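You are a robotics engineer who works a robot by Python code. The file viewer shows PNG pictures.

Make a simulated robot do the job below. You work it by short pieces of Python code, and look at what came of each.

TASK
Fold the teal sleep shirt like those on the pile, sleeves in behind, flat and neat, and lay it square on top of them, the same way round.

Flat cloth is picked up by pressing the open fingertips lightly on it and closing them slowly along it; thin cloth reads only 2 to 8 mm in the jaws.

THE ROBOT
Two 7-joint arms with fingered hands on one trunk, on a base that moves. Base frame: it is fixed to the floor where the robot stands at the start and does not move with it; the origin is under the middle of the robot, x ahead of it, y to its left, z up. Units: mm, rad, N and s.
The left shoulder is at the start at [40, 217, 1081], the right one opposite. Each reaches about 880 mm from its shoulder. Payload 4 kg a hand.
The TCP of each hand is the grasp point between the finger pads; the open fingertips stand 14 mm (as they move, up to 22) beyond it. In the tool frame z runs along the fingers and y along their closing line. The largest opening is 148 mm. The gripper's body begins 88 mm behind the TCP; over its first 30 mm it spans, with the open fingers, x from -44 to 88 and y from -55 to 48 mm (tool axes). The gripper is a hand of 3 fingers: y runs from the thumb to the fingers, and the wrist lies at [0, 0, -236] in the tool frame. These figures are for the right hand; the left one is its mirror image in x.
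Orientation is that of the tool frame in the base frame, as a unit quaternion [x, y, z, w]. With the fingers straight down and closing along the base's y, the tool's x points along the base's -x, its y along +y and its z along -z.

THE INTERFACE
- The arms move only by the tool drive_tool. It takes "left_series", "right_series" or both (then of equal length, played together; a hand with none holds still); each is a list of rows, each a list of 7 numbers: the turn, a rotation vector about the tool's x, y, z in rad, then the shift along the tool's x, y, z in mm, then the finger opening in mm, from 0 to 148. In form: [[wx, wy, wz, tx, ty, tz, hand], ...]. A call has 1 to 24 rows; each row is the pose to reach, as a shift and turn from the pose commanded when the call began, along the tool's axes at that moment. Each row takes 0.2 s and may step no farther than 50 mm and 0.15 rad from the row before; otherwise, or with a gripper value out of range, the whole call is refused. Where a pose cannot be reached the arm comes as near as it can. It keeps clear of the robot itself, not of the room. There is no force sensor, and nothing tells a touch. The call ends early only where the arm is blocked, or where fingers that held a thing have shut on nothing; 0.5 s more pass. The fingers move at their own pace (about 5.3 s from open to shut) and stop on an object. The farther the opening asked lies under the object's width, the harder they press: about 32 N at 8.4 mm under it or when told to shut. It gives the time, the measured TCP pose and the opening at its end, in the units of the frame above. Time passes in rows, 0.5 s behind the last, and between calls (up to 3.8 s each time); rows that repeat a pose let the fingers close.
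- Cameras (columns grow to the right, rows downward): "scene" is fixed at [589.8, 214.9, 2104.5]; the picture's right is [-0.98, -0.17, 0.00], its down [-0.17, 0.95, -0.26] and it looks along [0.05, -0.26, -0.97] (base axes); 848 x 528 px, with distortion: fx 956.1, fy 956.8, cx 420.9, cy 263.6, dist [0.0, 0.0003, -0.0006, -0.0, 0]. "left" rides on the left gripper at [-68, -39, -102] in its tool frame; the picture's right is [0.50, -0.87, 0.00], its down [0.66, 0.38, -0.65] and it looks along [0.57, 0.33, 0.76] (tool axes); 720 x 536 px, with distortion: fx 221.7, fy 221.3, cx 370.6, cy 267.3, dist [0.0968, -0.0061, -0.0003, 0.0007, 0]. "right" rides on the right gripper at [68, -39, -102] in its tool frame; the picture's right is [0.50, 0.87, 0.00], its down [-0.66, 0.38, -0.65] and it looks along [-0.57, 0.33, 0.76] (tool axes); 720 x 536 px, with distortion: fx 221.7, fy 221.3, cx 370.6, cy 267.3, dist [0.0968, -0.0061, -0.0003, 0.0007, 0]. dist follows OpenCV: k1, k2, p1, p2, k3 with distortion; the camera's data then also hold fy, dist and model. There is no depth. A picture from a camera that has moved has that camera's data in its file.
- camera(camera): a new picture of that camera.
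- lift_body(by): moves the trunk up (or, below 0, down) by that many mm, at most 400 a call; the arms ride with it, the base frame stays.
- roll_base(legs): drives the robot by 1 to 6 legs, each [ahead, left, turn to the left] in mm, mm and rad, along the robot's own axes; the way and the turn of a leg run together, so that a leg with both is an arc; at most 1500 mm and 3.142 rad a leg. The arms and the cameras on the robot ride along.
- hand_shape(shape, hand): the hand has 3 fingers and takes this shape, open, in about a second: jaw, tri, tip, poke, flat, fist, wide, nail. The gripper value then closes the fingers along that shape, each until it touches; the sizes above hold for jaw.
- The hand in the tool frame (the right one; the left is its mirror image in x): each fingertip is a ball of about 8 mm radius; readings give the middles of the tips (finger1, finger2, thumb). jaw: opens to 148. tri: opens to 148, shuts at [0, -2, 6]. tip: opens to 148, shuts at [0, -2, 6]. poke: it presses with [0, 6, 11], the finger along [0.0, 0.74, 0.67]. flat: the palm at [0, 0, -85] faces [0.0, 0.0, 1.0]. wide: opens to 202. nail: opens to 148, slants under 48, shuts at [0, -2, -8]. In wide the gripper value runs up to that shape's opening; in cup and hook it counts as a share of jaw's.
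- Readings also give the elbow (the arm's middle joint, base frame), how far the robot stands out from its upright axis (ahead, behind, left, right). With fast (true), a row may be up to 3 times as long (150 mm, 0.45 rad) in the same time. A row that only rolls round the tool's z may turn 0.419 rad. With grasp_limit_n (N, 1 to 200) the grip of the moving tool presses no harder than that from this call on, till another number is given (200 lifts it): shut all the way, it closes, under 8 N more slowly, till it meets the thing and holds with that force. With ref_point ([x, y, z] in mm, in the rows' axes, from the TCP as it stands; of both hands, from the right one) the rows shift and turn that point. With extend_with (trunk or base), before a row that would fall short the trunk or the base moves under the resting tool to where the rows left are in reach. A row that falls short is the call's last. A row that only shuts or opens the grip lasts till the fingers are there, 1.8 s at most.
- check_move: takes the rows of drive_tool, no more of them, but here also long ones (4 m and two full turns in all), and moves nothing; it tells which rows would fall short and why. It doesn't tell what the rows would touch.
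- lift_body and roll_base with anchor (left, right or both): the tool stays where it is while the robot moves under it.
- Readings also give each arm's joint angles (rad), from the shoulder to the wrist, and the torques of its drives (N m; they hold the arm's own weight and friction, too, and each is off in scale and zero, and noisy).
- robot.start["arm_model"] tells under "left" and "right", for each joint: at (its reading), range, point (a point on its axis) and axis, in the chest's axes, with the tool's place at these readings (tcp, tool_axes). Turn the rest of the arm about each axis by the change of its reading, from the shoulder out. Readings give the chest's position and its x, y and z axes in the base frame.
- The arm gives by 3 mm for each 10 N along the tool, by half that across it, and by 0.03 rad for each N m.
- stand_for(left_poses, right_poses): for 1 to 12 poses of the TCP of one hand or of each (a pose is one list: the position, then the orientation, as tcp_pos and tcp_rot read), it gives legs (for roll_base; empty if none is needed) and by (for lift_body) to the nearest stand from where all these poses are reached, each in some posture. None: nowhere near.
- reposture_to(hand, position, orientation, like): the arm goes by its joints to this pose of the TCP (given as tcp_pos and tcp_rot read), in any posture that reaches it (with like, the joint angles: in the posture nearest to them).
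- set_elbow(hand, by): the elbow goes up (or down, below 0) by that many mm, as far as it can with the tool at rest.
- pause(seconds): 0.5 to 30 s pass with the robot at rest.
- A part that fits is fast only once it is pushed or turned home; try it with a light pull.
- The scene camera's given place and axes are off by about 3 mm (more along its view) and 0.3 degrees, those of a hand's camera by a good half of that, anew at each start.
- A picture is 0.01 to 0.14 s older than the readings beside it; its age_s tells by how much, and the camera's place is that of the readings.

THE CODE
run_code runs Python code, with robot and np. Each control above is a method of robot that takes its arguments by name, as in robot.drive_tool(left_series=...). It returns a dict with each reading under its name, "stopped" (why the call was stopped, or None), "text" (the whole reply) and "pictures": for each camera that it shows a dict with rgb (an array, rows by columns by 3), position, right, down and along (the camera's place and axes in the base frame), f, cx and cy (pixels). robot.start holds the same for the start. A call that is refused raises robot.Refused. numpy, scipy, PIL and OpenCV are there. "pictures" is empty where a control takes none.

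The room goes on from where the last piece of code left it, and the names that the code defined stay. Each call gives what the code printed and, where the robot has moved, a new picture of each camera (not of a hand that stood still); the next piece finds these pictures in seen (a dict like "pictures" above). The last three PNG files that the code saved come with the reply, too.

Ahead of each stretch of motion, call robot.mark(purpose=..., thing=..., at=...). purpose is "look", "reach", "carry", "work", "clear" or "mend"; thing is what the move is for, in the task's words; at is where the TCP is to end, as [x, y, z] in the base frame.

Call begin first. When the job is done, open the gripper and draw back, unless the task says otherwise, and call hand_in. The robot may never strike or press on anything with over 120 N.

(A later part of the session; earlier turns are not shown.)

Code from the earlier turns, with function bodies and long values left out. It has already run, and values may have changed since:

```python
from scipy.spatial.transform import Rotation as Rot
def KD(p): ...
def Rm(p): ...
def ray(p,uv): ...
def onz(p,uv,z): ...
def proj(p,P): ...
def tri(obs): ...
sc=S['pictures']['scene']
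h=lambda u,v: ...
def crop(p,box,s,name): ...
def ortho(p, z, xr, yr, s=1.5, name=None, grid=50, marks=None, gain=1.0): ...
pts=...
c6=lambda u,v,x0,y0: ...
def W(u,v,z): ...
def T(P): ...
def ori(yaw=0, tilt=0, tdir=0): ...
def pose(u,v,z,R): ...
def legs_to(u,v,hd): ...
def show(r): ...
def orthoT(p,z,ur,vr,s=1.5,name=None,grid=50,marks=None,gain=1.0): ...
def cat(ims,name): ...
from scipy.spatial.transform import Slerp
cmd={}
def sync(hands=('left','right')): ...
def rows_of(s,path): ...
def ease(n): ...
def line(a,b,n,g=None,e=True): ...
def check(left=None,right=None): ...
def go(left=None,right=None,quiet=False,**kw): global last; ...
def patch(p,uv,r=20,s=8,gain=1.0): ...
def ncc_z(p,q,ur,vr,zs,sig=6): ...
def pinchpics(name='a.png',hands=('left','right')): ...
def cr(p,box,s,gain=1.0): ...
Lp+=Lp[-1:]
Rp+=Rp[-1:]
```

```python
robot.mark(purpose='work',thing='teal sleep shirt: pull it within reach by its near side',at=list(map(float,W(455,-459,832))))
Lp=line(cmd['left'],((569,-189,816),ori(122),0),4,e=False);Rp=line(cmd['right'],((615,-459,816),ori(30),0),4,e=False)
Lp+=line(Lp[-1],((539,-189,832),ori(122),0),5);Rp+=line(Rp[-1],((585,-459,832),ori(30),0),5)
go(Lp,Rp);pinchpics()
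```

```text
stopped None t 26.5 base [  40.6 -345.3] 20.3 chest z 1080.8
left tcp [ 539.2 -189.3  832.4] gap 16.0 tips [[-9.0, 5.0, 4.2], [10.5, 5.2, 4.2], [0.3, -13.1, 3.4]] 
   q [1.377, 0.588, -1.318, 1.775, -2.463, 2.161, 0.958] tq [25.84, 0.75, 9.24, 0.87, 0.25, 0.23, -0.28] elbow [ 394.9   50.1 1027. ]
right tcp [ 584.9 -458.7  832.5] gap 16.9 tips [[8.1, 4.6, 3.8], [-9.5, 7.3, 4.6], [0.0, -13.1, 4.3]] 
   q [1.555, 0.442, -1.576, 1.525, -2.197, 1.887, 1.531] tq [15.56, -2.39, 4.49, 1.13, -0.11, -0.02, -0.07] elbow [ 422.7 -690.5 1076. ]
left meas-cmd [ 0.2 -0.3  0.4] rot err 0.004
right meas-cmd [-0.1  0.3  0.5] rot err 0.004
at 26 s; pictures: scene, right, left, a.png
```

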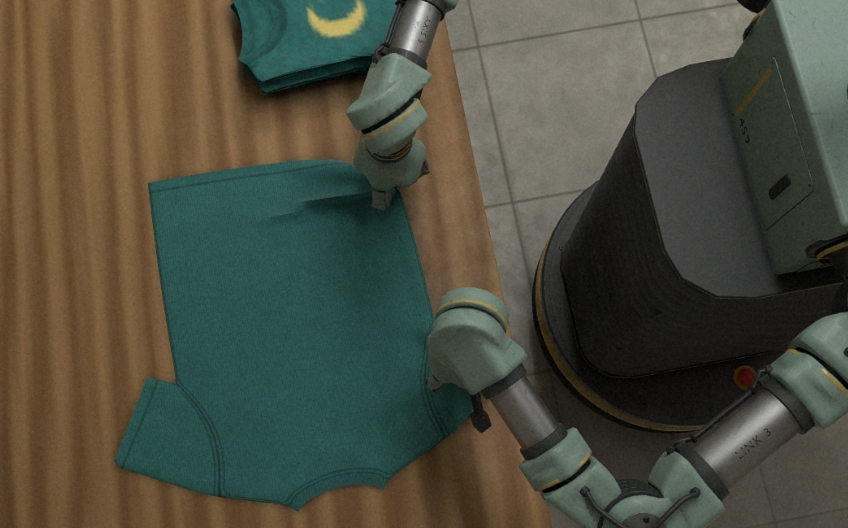

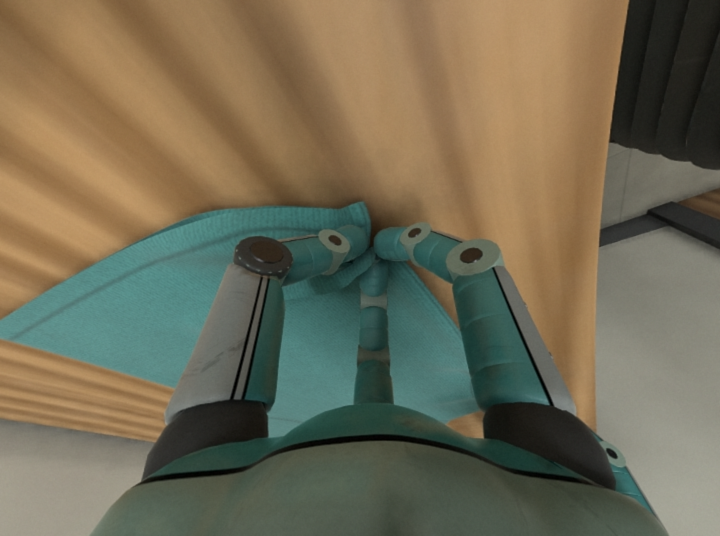

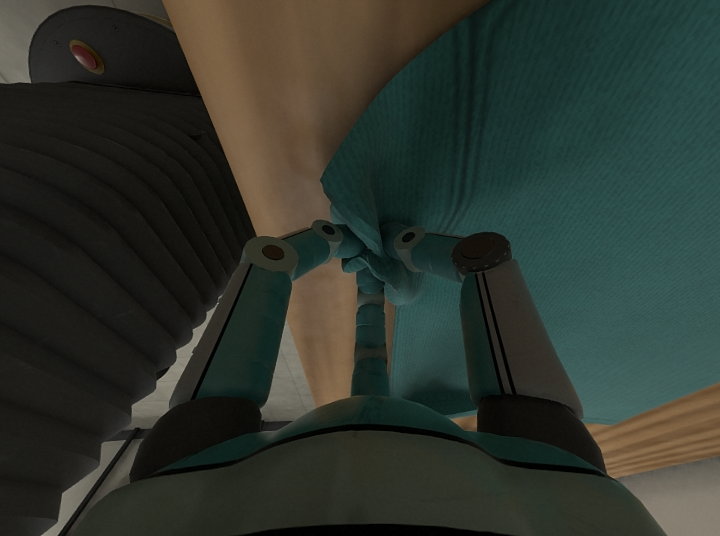

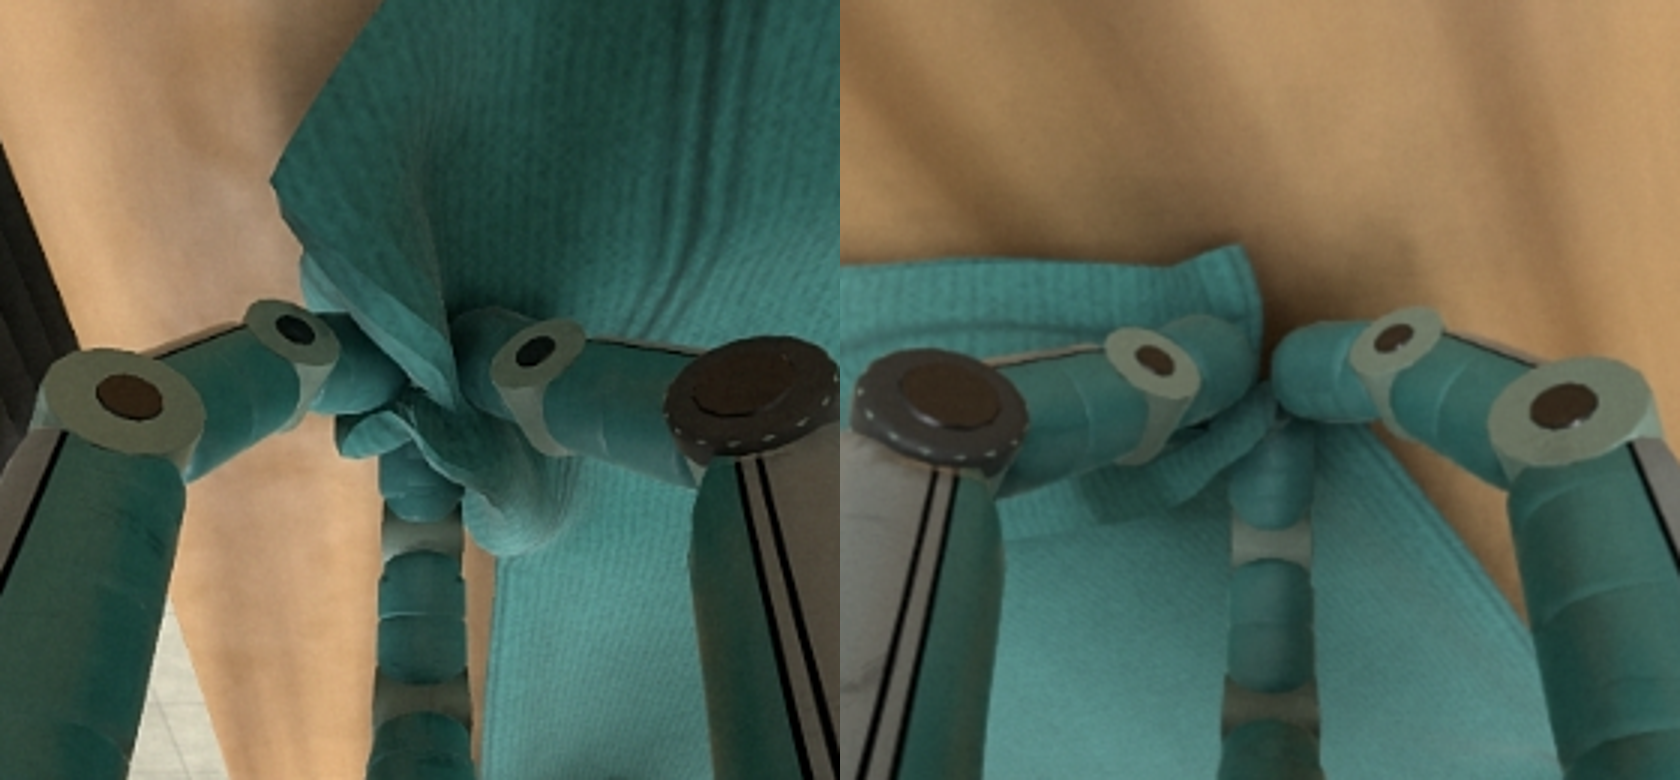

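```python
SOFF=W(-1.5,7.5,0)
def scn(p=None):
    p=dict(p or seen['scene']);p['position']=np.array(p['position'])+SOFF;return p
def top(name='c.png',ur=(400,1100),vr=(-640,20),s=1.8,z=802,marks=None,p=None):
    return orthoT(scn(p),z,ur,vr,s,name,gain=1.5,marks=marks)
top(marks=[cmd['left'][0],cmd['right'][0]])
for k,v in pts.items():print(k,T(onz(scn(sc),h(*v),802))[:2])
```

```text
hem near [ 616.2 -537. ]
hem far [ 981.8 -537.5]
pit near [ 614.9 -244. ]
pit far [ 981.4 -244.5]
slv near low [ 579.2 -258.9]
slv near top [ 516.3 -158.5]
slv far low [1019.7 -258.4]
slv far top [1080.  -157.6]
sh near [641.6 -79.9]
sh far [951.2 -79.5]
col near [738.1 -34.9]
col far [855.8 -35.6]
neck near [728.9 -46.3]
neck far [863.8 -45.4]
at 26 s; pictures: c.png
```

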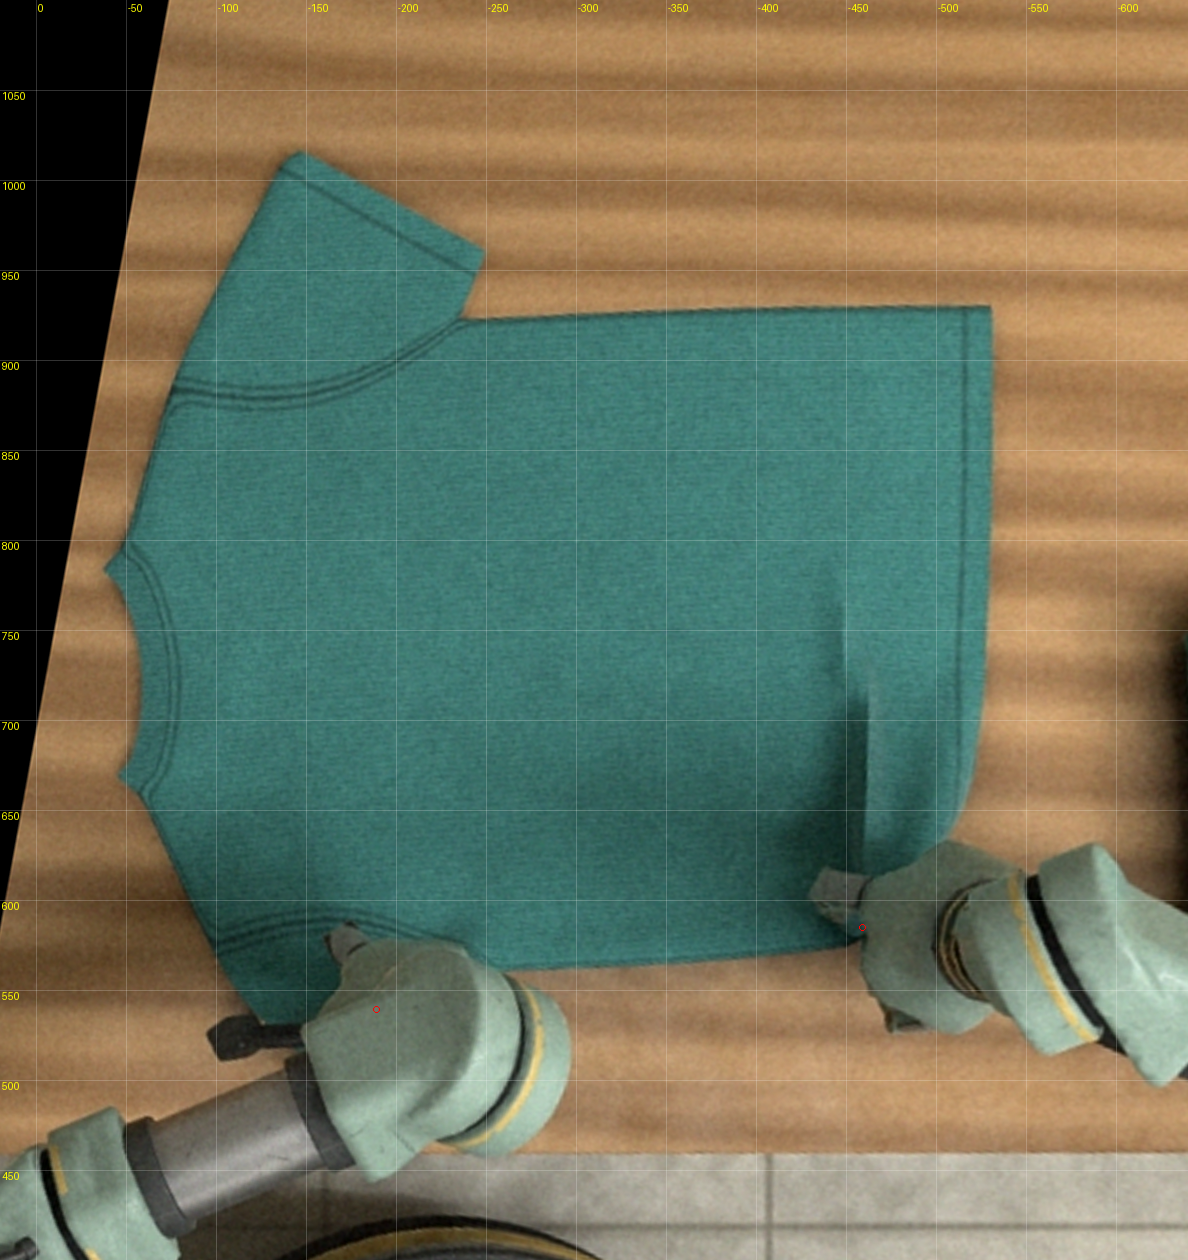

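```python
Lp=line(cmd['left'],((428,-185,835),ori(122),0),10);Rp=line(cmd['right'],((455,-462,832),ori(30),0),10)
check(Lp,Rp);go(Lp,Rp);top(ur=(350,1000),marks=[cmd['left'][0],cmd['right'][0]])
```

```text
every row is in reach
left fingertips at the last pose, as now bent (base frame): [[455.0, -23.0, 831.0], [470.0, -35.0, 831.0], [473.0, -15.0, 831.0]]
right fingertips at the last pose, as now bent (base frame): [[578.0, -279.0, 829.0], [588.0, -264.0, 828.0], [597.0, -284.0, 828.0]]
stopped None t 28.8 base [  40.6 -345.3] 20.3 chest z 1080.8
left tcp [ 428.2 -185.1  834.7] gap 15.8 tips [[-9.0, 5.0, 4.2], [10.5, 5.2, 4.2], [0.3, -13.1, 3.4]] 
   q [1.312, 0.693, -1.271, 2.217, -2.463, 2.25, 1.234] tq [20.58, 1.23, 8.55, 0.83, 0.29, 0.31, -0.22] elbow [ 370.7   82.5 1014. ]
right tcp [ 455.2 -462.2  832. ] gap 13.1 tips [[9.0, 3.9, 2.3], [-8.8, 7.1, 4.9], [0.1, -12.1, 5.4]] 
   q [1.508, 0.581, -1.529, 2.079, -2.253, 1.955, 1.906] tq [12.71, -2.13, 4.21, 1.37, -0.06, 0.03, -0.03] elbow [ 400.  -737.6 1063. ]
left meas-cmd [ 0.2 -0.1 -0.3] rot err 0.003
right meas-cmd [ 0.2 -0.2  0. ] rot err 0.002
at 29 s; pictures: scene, right, left, c.png
```

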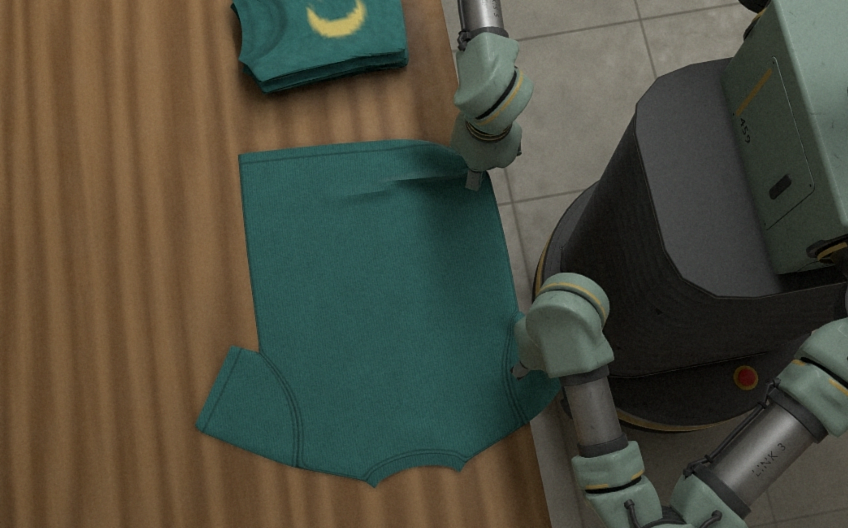

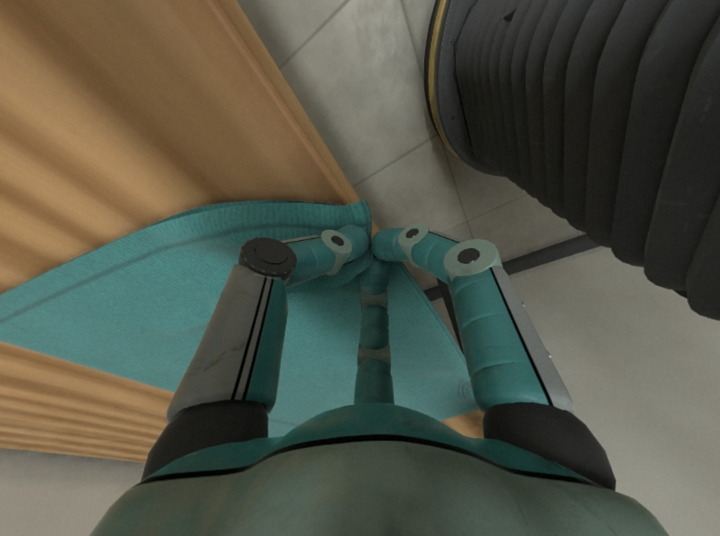

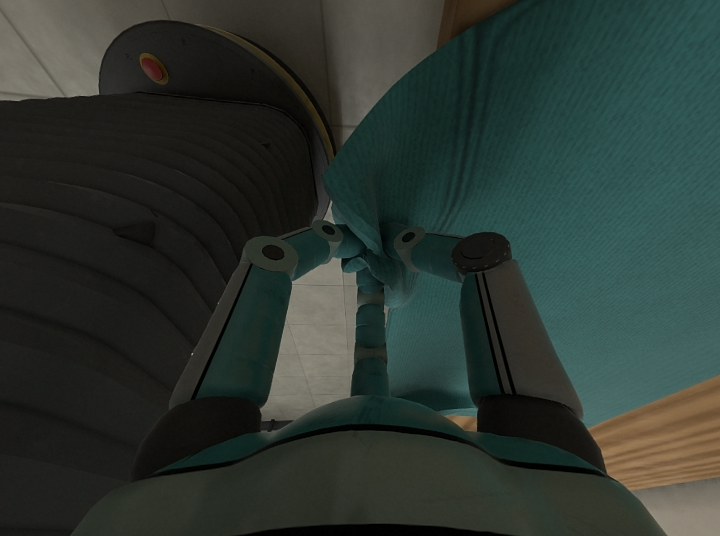

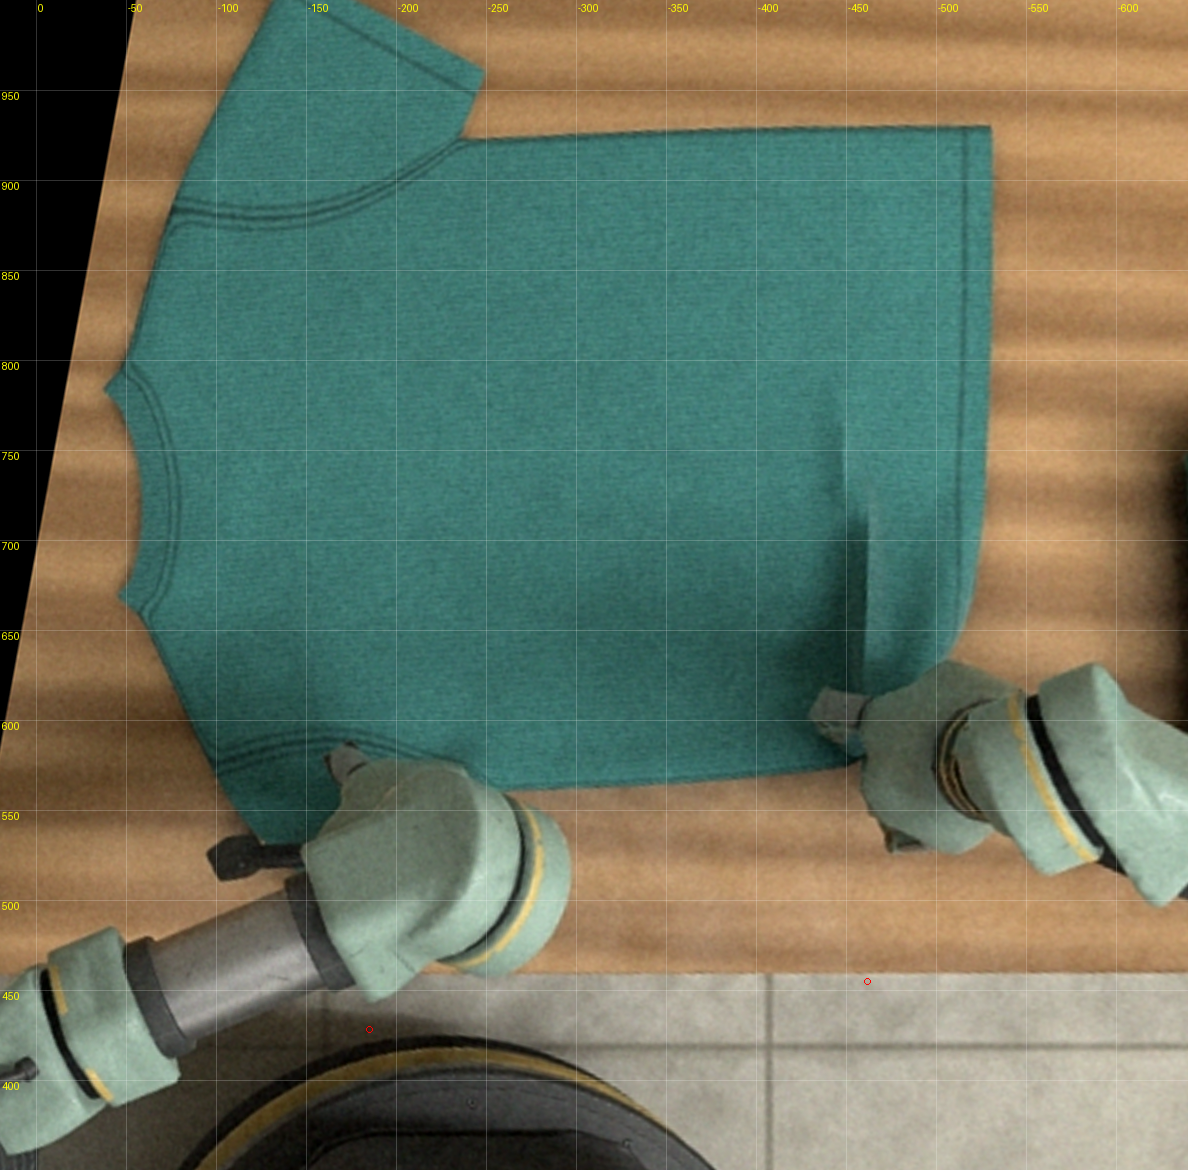

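```python
def pic(n): return robot.camera(camera=n)['pictures'][n]
def top(name='c.png',ur=(380,950),vr=(-640,20),s=2,z=802,marks=None,p=None):
    return orthoT(scn(p or pic('scene')),z,ur,vr,s,name,gain=1.5,marks=marks)
top(marks=[cmd['left'][0],cmd['right'][0]]);pinchpics()
```

```text
at 29 s; pictures: c.png, a.png
```

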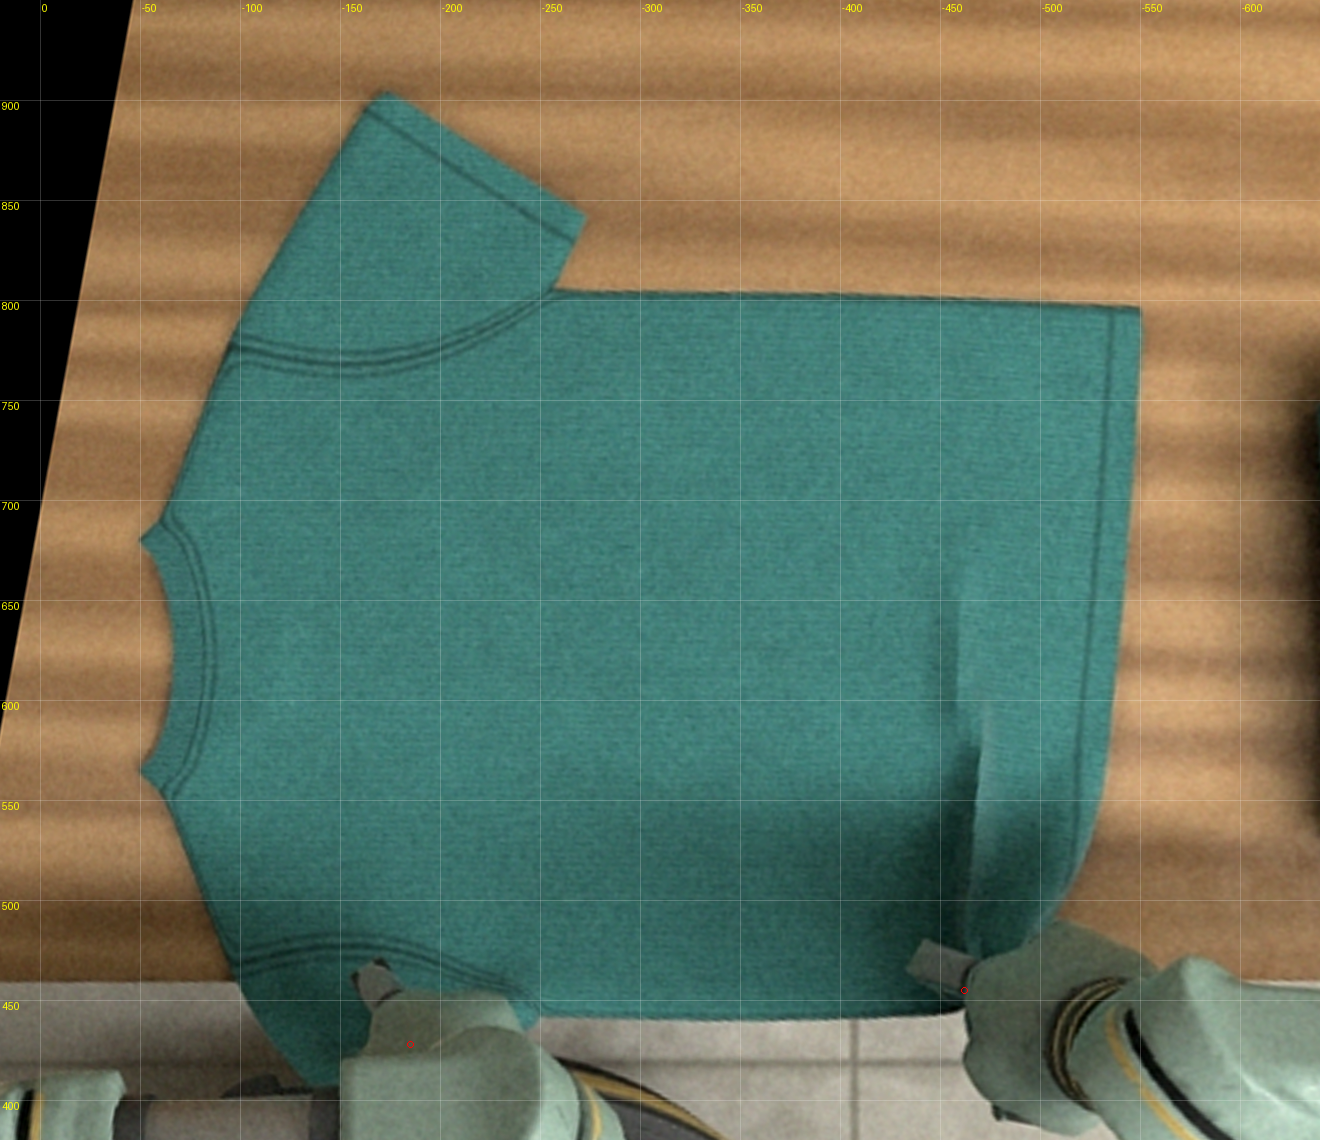

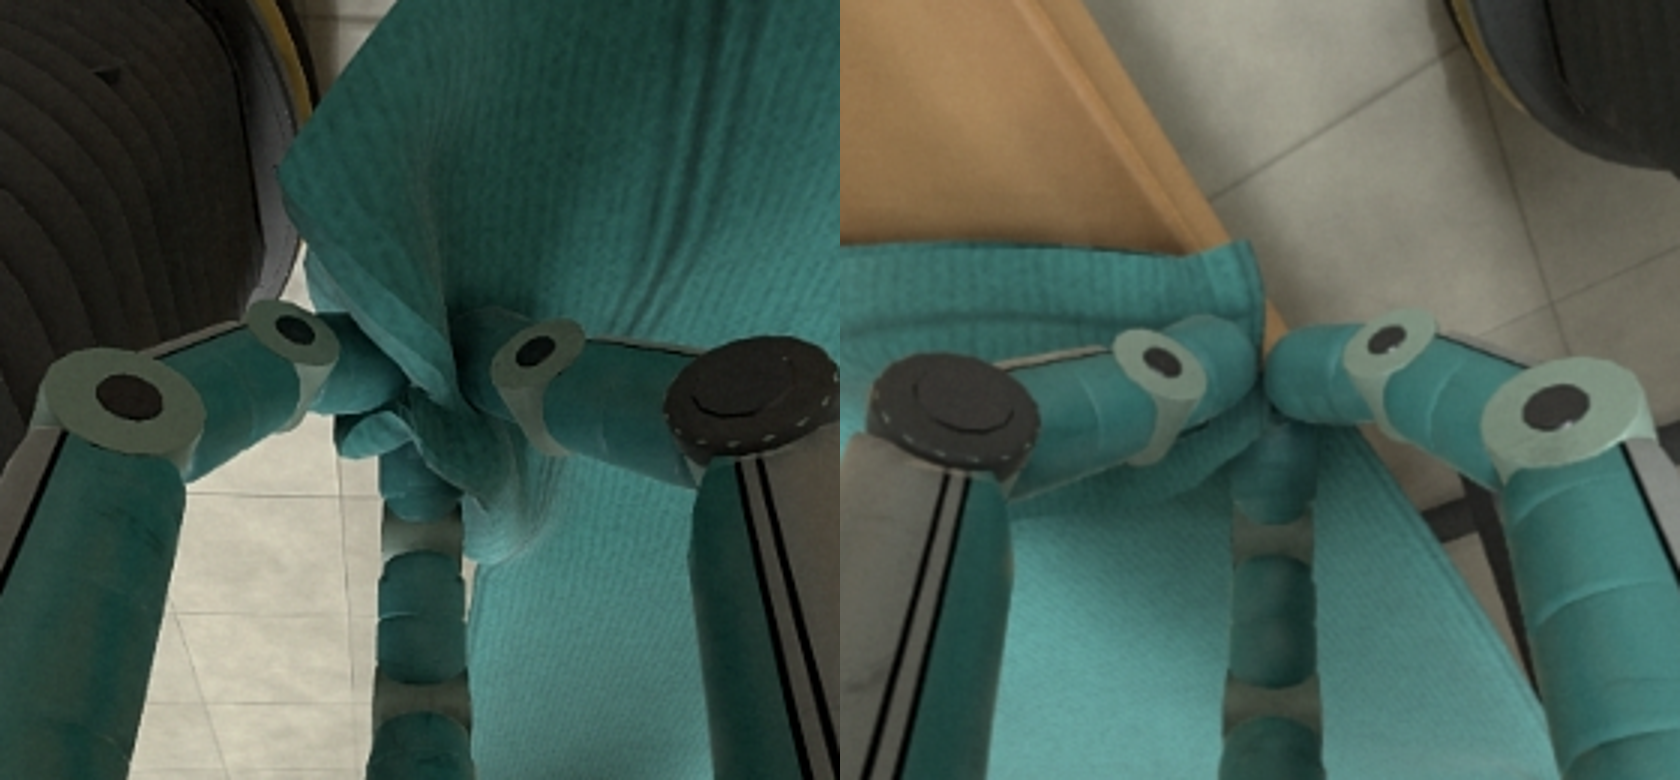

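```python
from scipy.interpolate import CubicSpline
def curve(start,pts,R1,n,g=0,rs=(0,1)):
    P=np.array([start[0]]+[list(p) for p in pts],float);s=np.r_[0,np.cumsum(np.linalg.norm(np.diff(P,axis=0),axis=1))];s/=s[-1]
    cs=CubicSpline(s,P,bc_type='natural');sl=Slerp([0,1],Rot.concatenate([start[1],R1]))
    out=[]
    for i,t in enumerate(ease(n)):
        gg=g if g is not None else start[2]
        out.append((cs(t),sl(float(np.clip((t-rs[0])/(rs[1]-rs[0]),0,1))),gg))
    return out
Lp=curve(cmd['left'],[(444,-185,868),(478,-185,896),(524,-185,907),(568,-185,896),(597,-185,868),(608,-185,844)],ori(62,20,160),18)
Rp=curve(cmd['right'],[(466,-463,856),(488,-464,876),(516,-466,884),(547,-467,876),(569,-468,857),(578,-468,842)],ori(30,26,180),18)
check(Lp,Rp)
robot.mark(purpose='work',thing='fold the near side and sleeve onto the back',at=list(map(float,W(578,-468,842))))
go(Lp,Rp);top(marks=[cmd['left'][0],cmd['right'][0]]);pinchpics()
```

```text
every row is in reach
left fingertips at the last pose, as now bent (base frame): [[629.0, 47.0, 842.0], [627.0, 28.0, 843.0], [645.0, 35.0, 836.0]]
right fingertips at the last pose, as now bent (base frame): [[696.0, -242.0, 843.0], [702.0, -228.0, 836.0], [711.0, -247.0, 835.0]]
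stopped None t 33.7 base [  40.6 -345.3] 20.3 chest z 1080.8
left tcp [ 608.1 -185.4  844.7] gap 14.2 tips [[-7.6, 5.2, 4.0], [10.5, 5.2, 4.2], [0.4, -11.5, 3.9]] 
   q [1.641, 0.246, -1.796, 0.923, -2.079, 2.217, -0.614] tq [31.13, 0.35, 7.14, -0.86, -0.01, 0.2, -0.22] elbow [ 439.8  -67.8 1100. ]
right tcp [ 578.8 -468.1  842.7] gap 13.1 tips [[9.0, 3.9, 2.3], [-8.8, 7.1, 4.9], [0.0, -12.8, 4.3]] 
   q [1.62, 0.23, -1.792, 0.92, -1.922, 2.232, 0.934] tq [16.69, -2.25, 3.02, -0.08, -0.13, 0.1, -0.06] elbow [ 441.5 -616.5 1092. ]
left meas-cmd [ 0.1 -0.4  0.7] rot err 0.005
right meas-cmd [ 0.8 -0.1  0.7] rot err 0.002
at 34 s; pictures: scene, right, left, c.png, a.png
```

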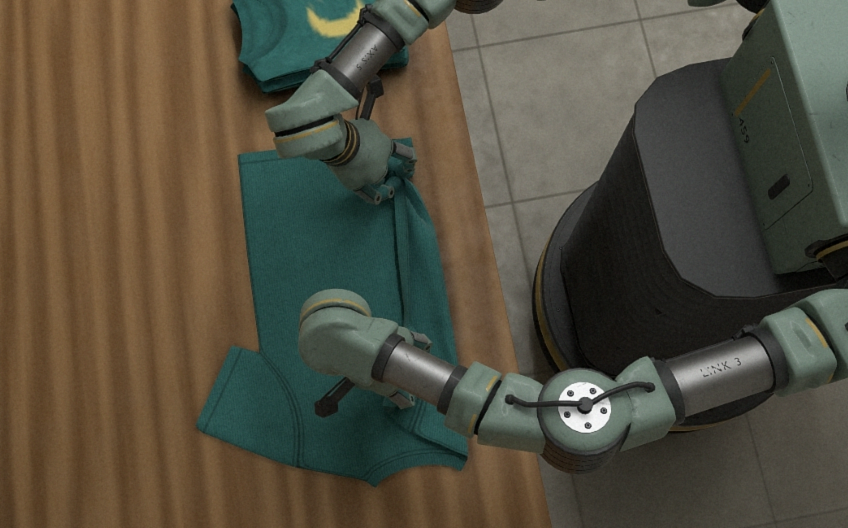

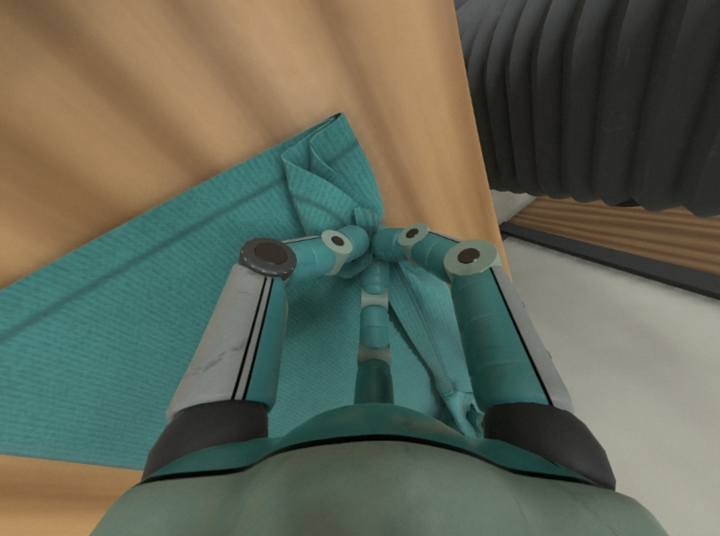

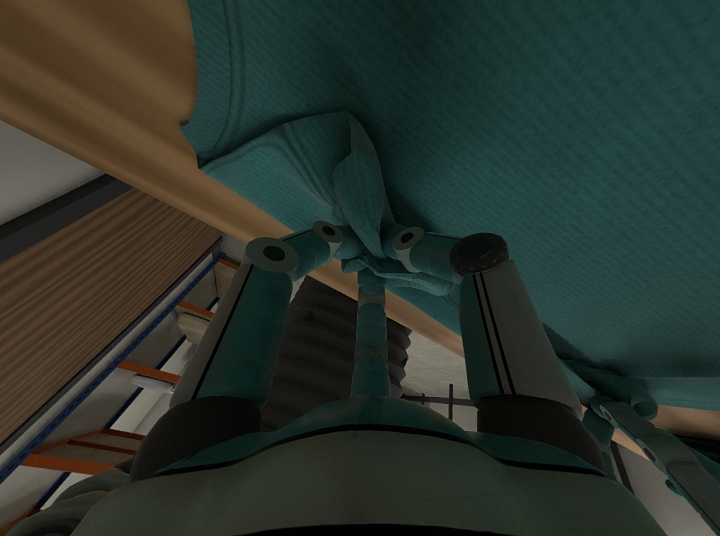

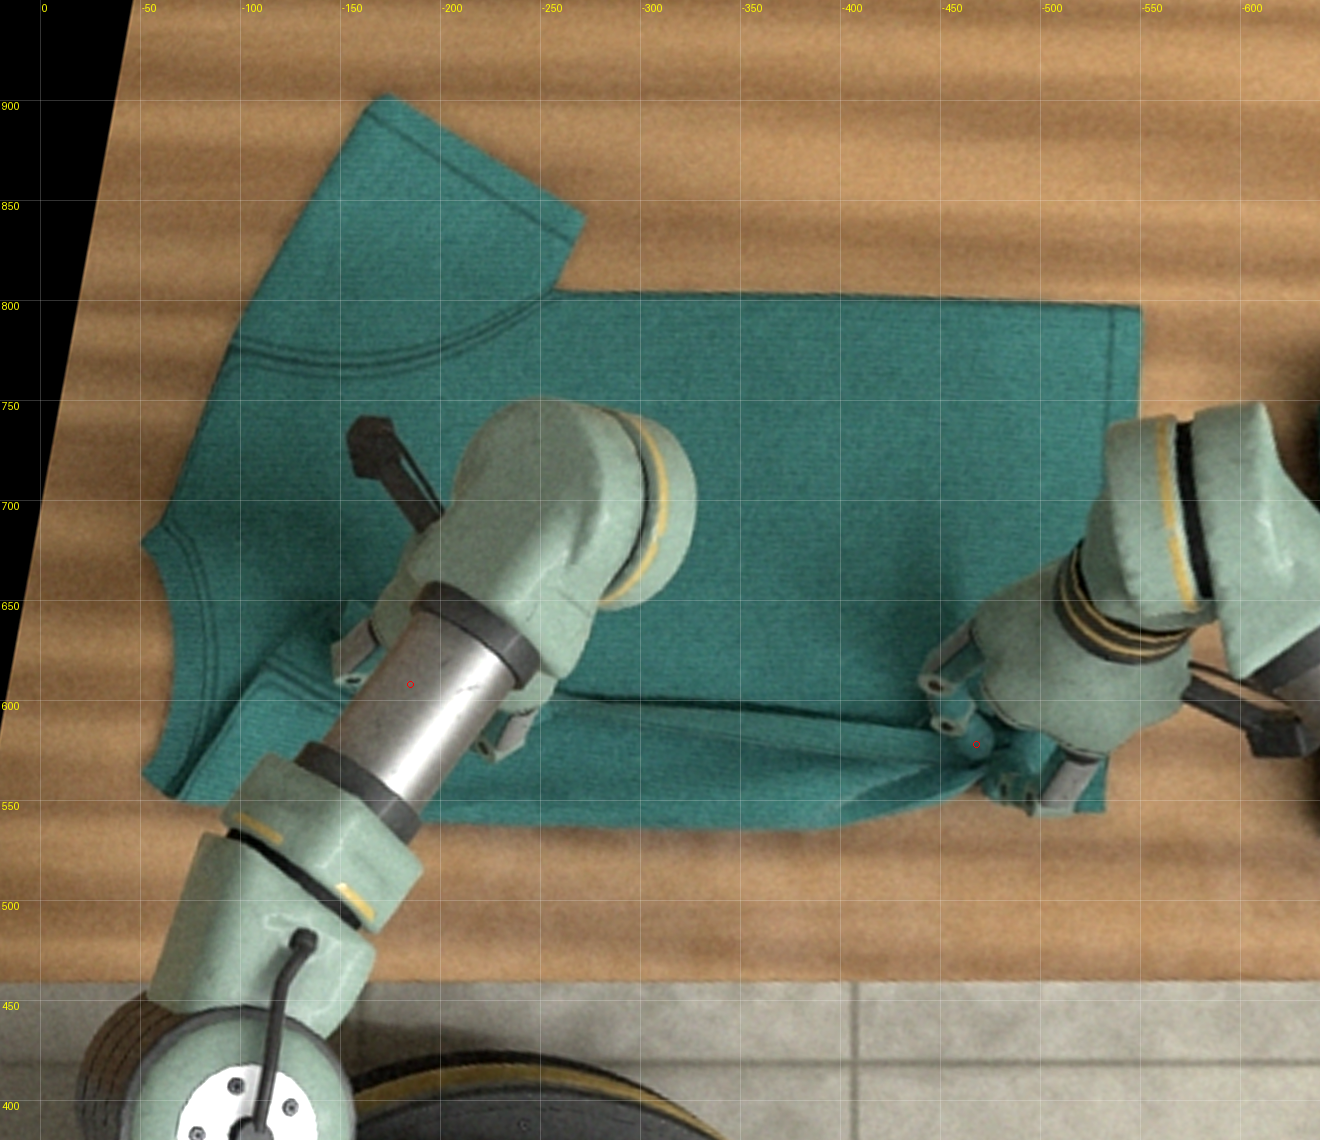

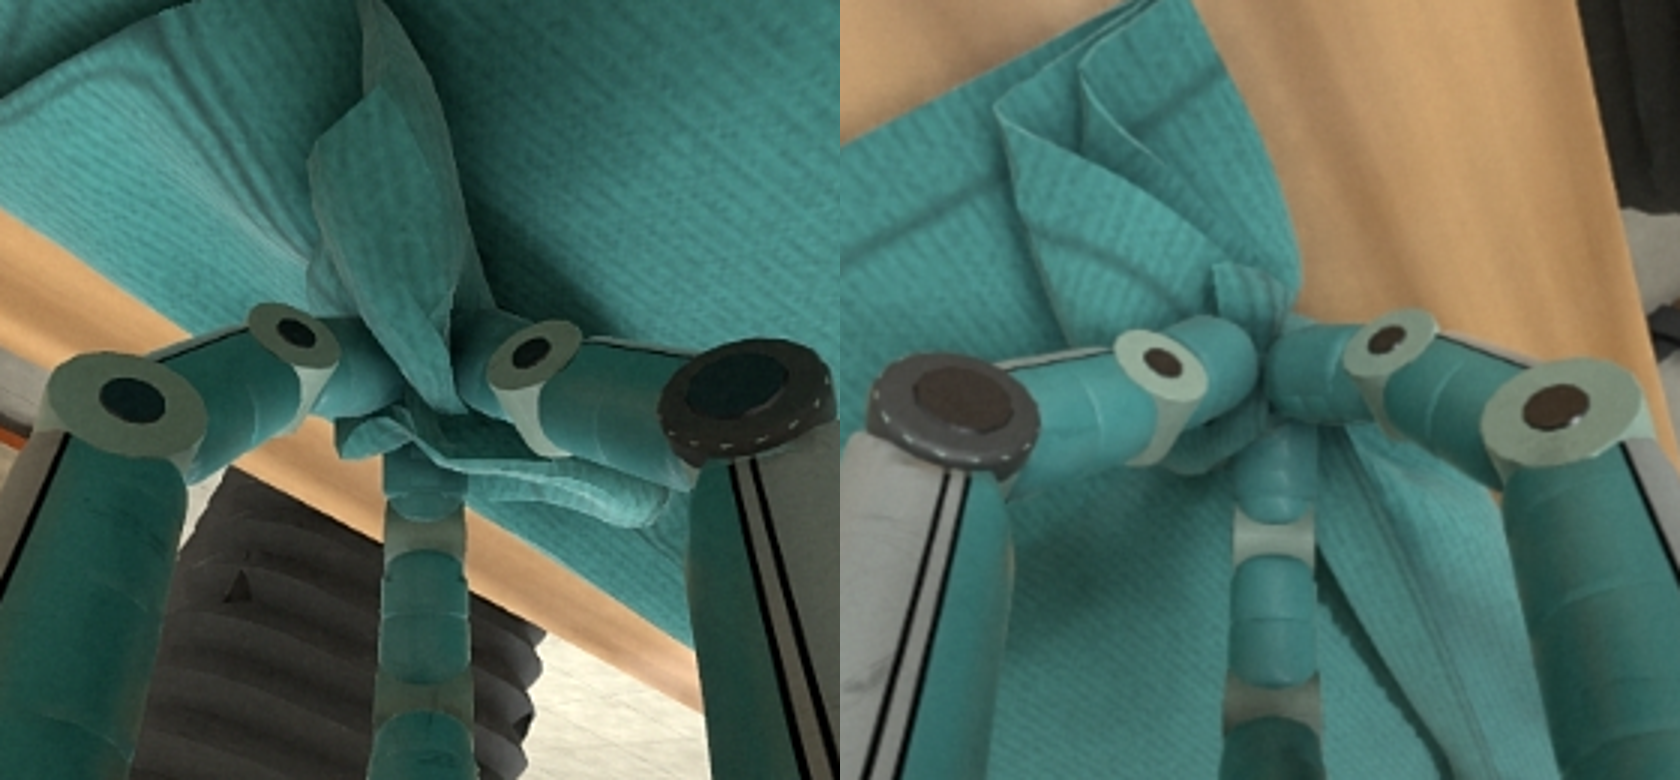

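```python
robot.mark(purpose='mend',thing='near side fold: lay it again, nearer the edge',at=list(map(float,W(560,-468,838))))
Lp=curve(cmd['left'],[(590,-185,872),(560,-185,894),(520,-185,900),(478,-185,886),(448,-185,860),(438,-185,841)],ori(112),14)
Rp=curve(cmd['right'],[(566,-467,858),(545,-466,873),(516,-465,878),(490,-464,870),(471,-463,852),(463,-463,836)],ori(30),14)
go(Lp,Rp,quiet=True);top('b.png',ur=(380,820),s=1.6)
Lp=curve(cmd['left'],[(470,-185,846),(524,-185,848),(570,-185,845),(592,-185,841)],ori(66,22,160),13)
Rp=curve(cmd['right'],[(482,-464,840),(516,-466,842),(545,-468,839),(560,-468,836)],ori(30,30,180),13)
check(Lp,Rp);go(Lp,Rp);top(ur=(380,820),marks=[cmd['left'][0],cmd['right'][0]]);pinchpics()
```

```text
every row is in reach
left fingertips at the last pose, as now bent (base frame): [[614.0, 41.0, 839.0], [613.0, 22.0, 840.0], [630.0, 31.0, 833.0]]
right fingertips at the last pose, as now bent (base frame): [[680.0, -248.0, 837.0], [685.0, -234.0, 830.0], [694.0, -253.0, 830.0]]
stopped None t 41.1 base [  40.6 -345.3] 20.3 chest z 1080.6
left tcp [ 592.2 -185.6  841.3] gap 14.2 tips [[-8.6, 4.7, 4.0], [10.5, 5.2, 4.2], [0.0, -11.2, 4.5]] 
   q [1.632, 0.271, -1.787, 0.993, -2.087, 2.243, -0.513] tq [29.51, 0.51, 7.31, -0.72, -0.01, 0.15, -0.21] elbow [ 438.5  -59.8 1097. ]
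right tcp [ 560.6 -467.5  836.4] gap 12.8 tips [[7.5, 3.7, 2.8], [-8.8, 7.1, 4.9], [0.6, -11.0, 4.0]] 
   q [1.606, 0.237, -1.812, 0.949, -1.895, 2.262, 0.935] tq [16.32, -2.08, 2.96, 0.08, -0.11, 0.05, -0.02] elbow [ 441.4 -619.6 1087. ]
left meas-cmd [ 0.2 -0.6  0.3] rot err 0.004
right meas-cmd [0.6 0.5 0.4] rot err 0.007
at 41 s; pictures: scene, right, left, b.png, c.png, a.png
```

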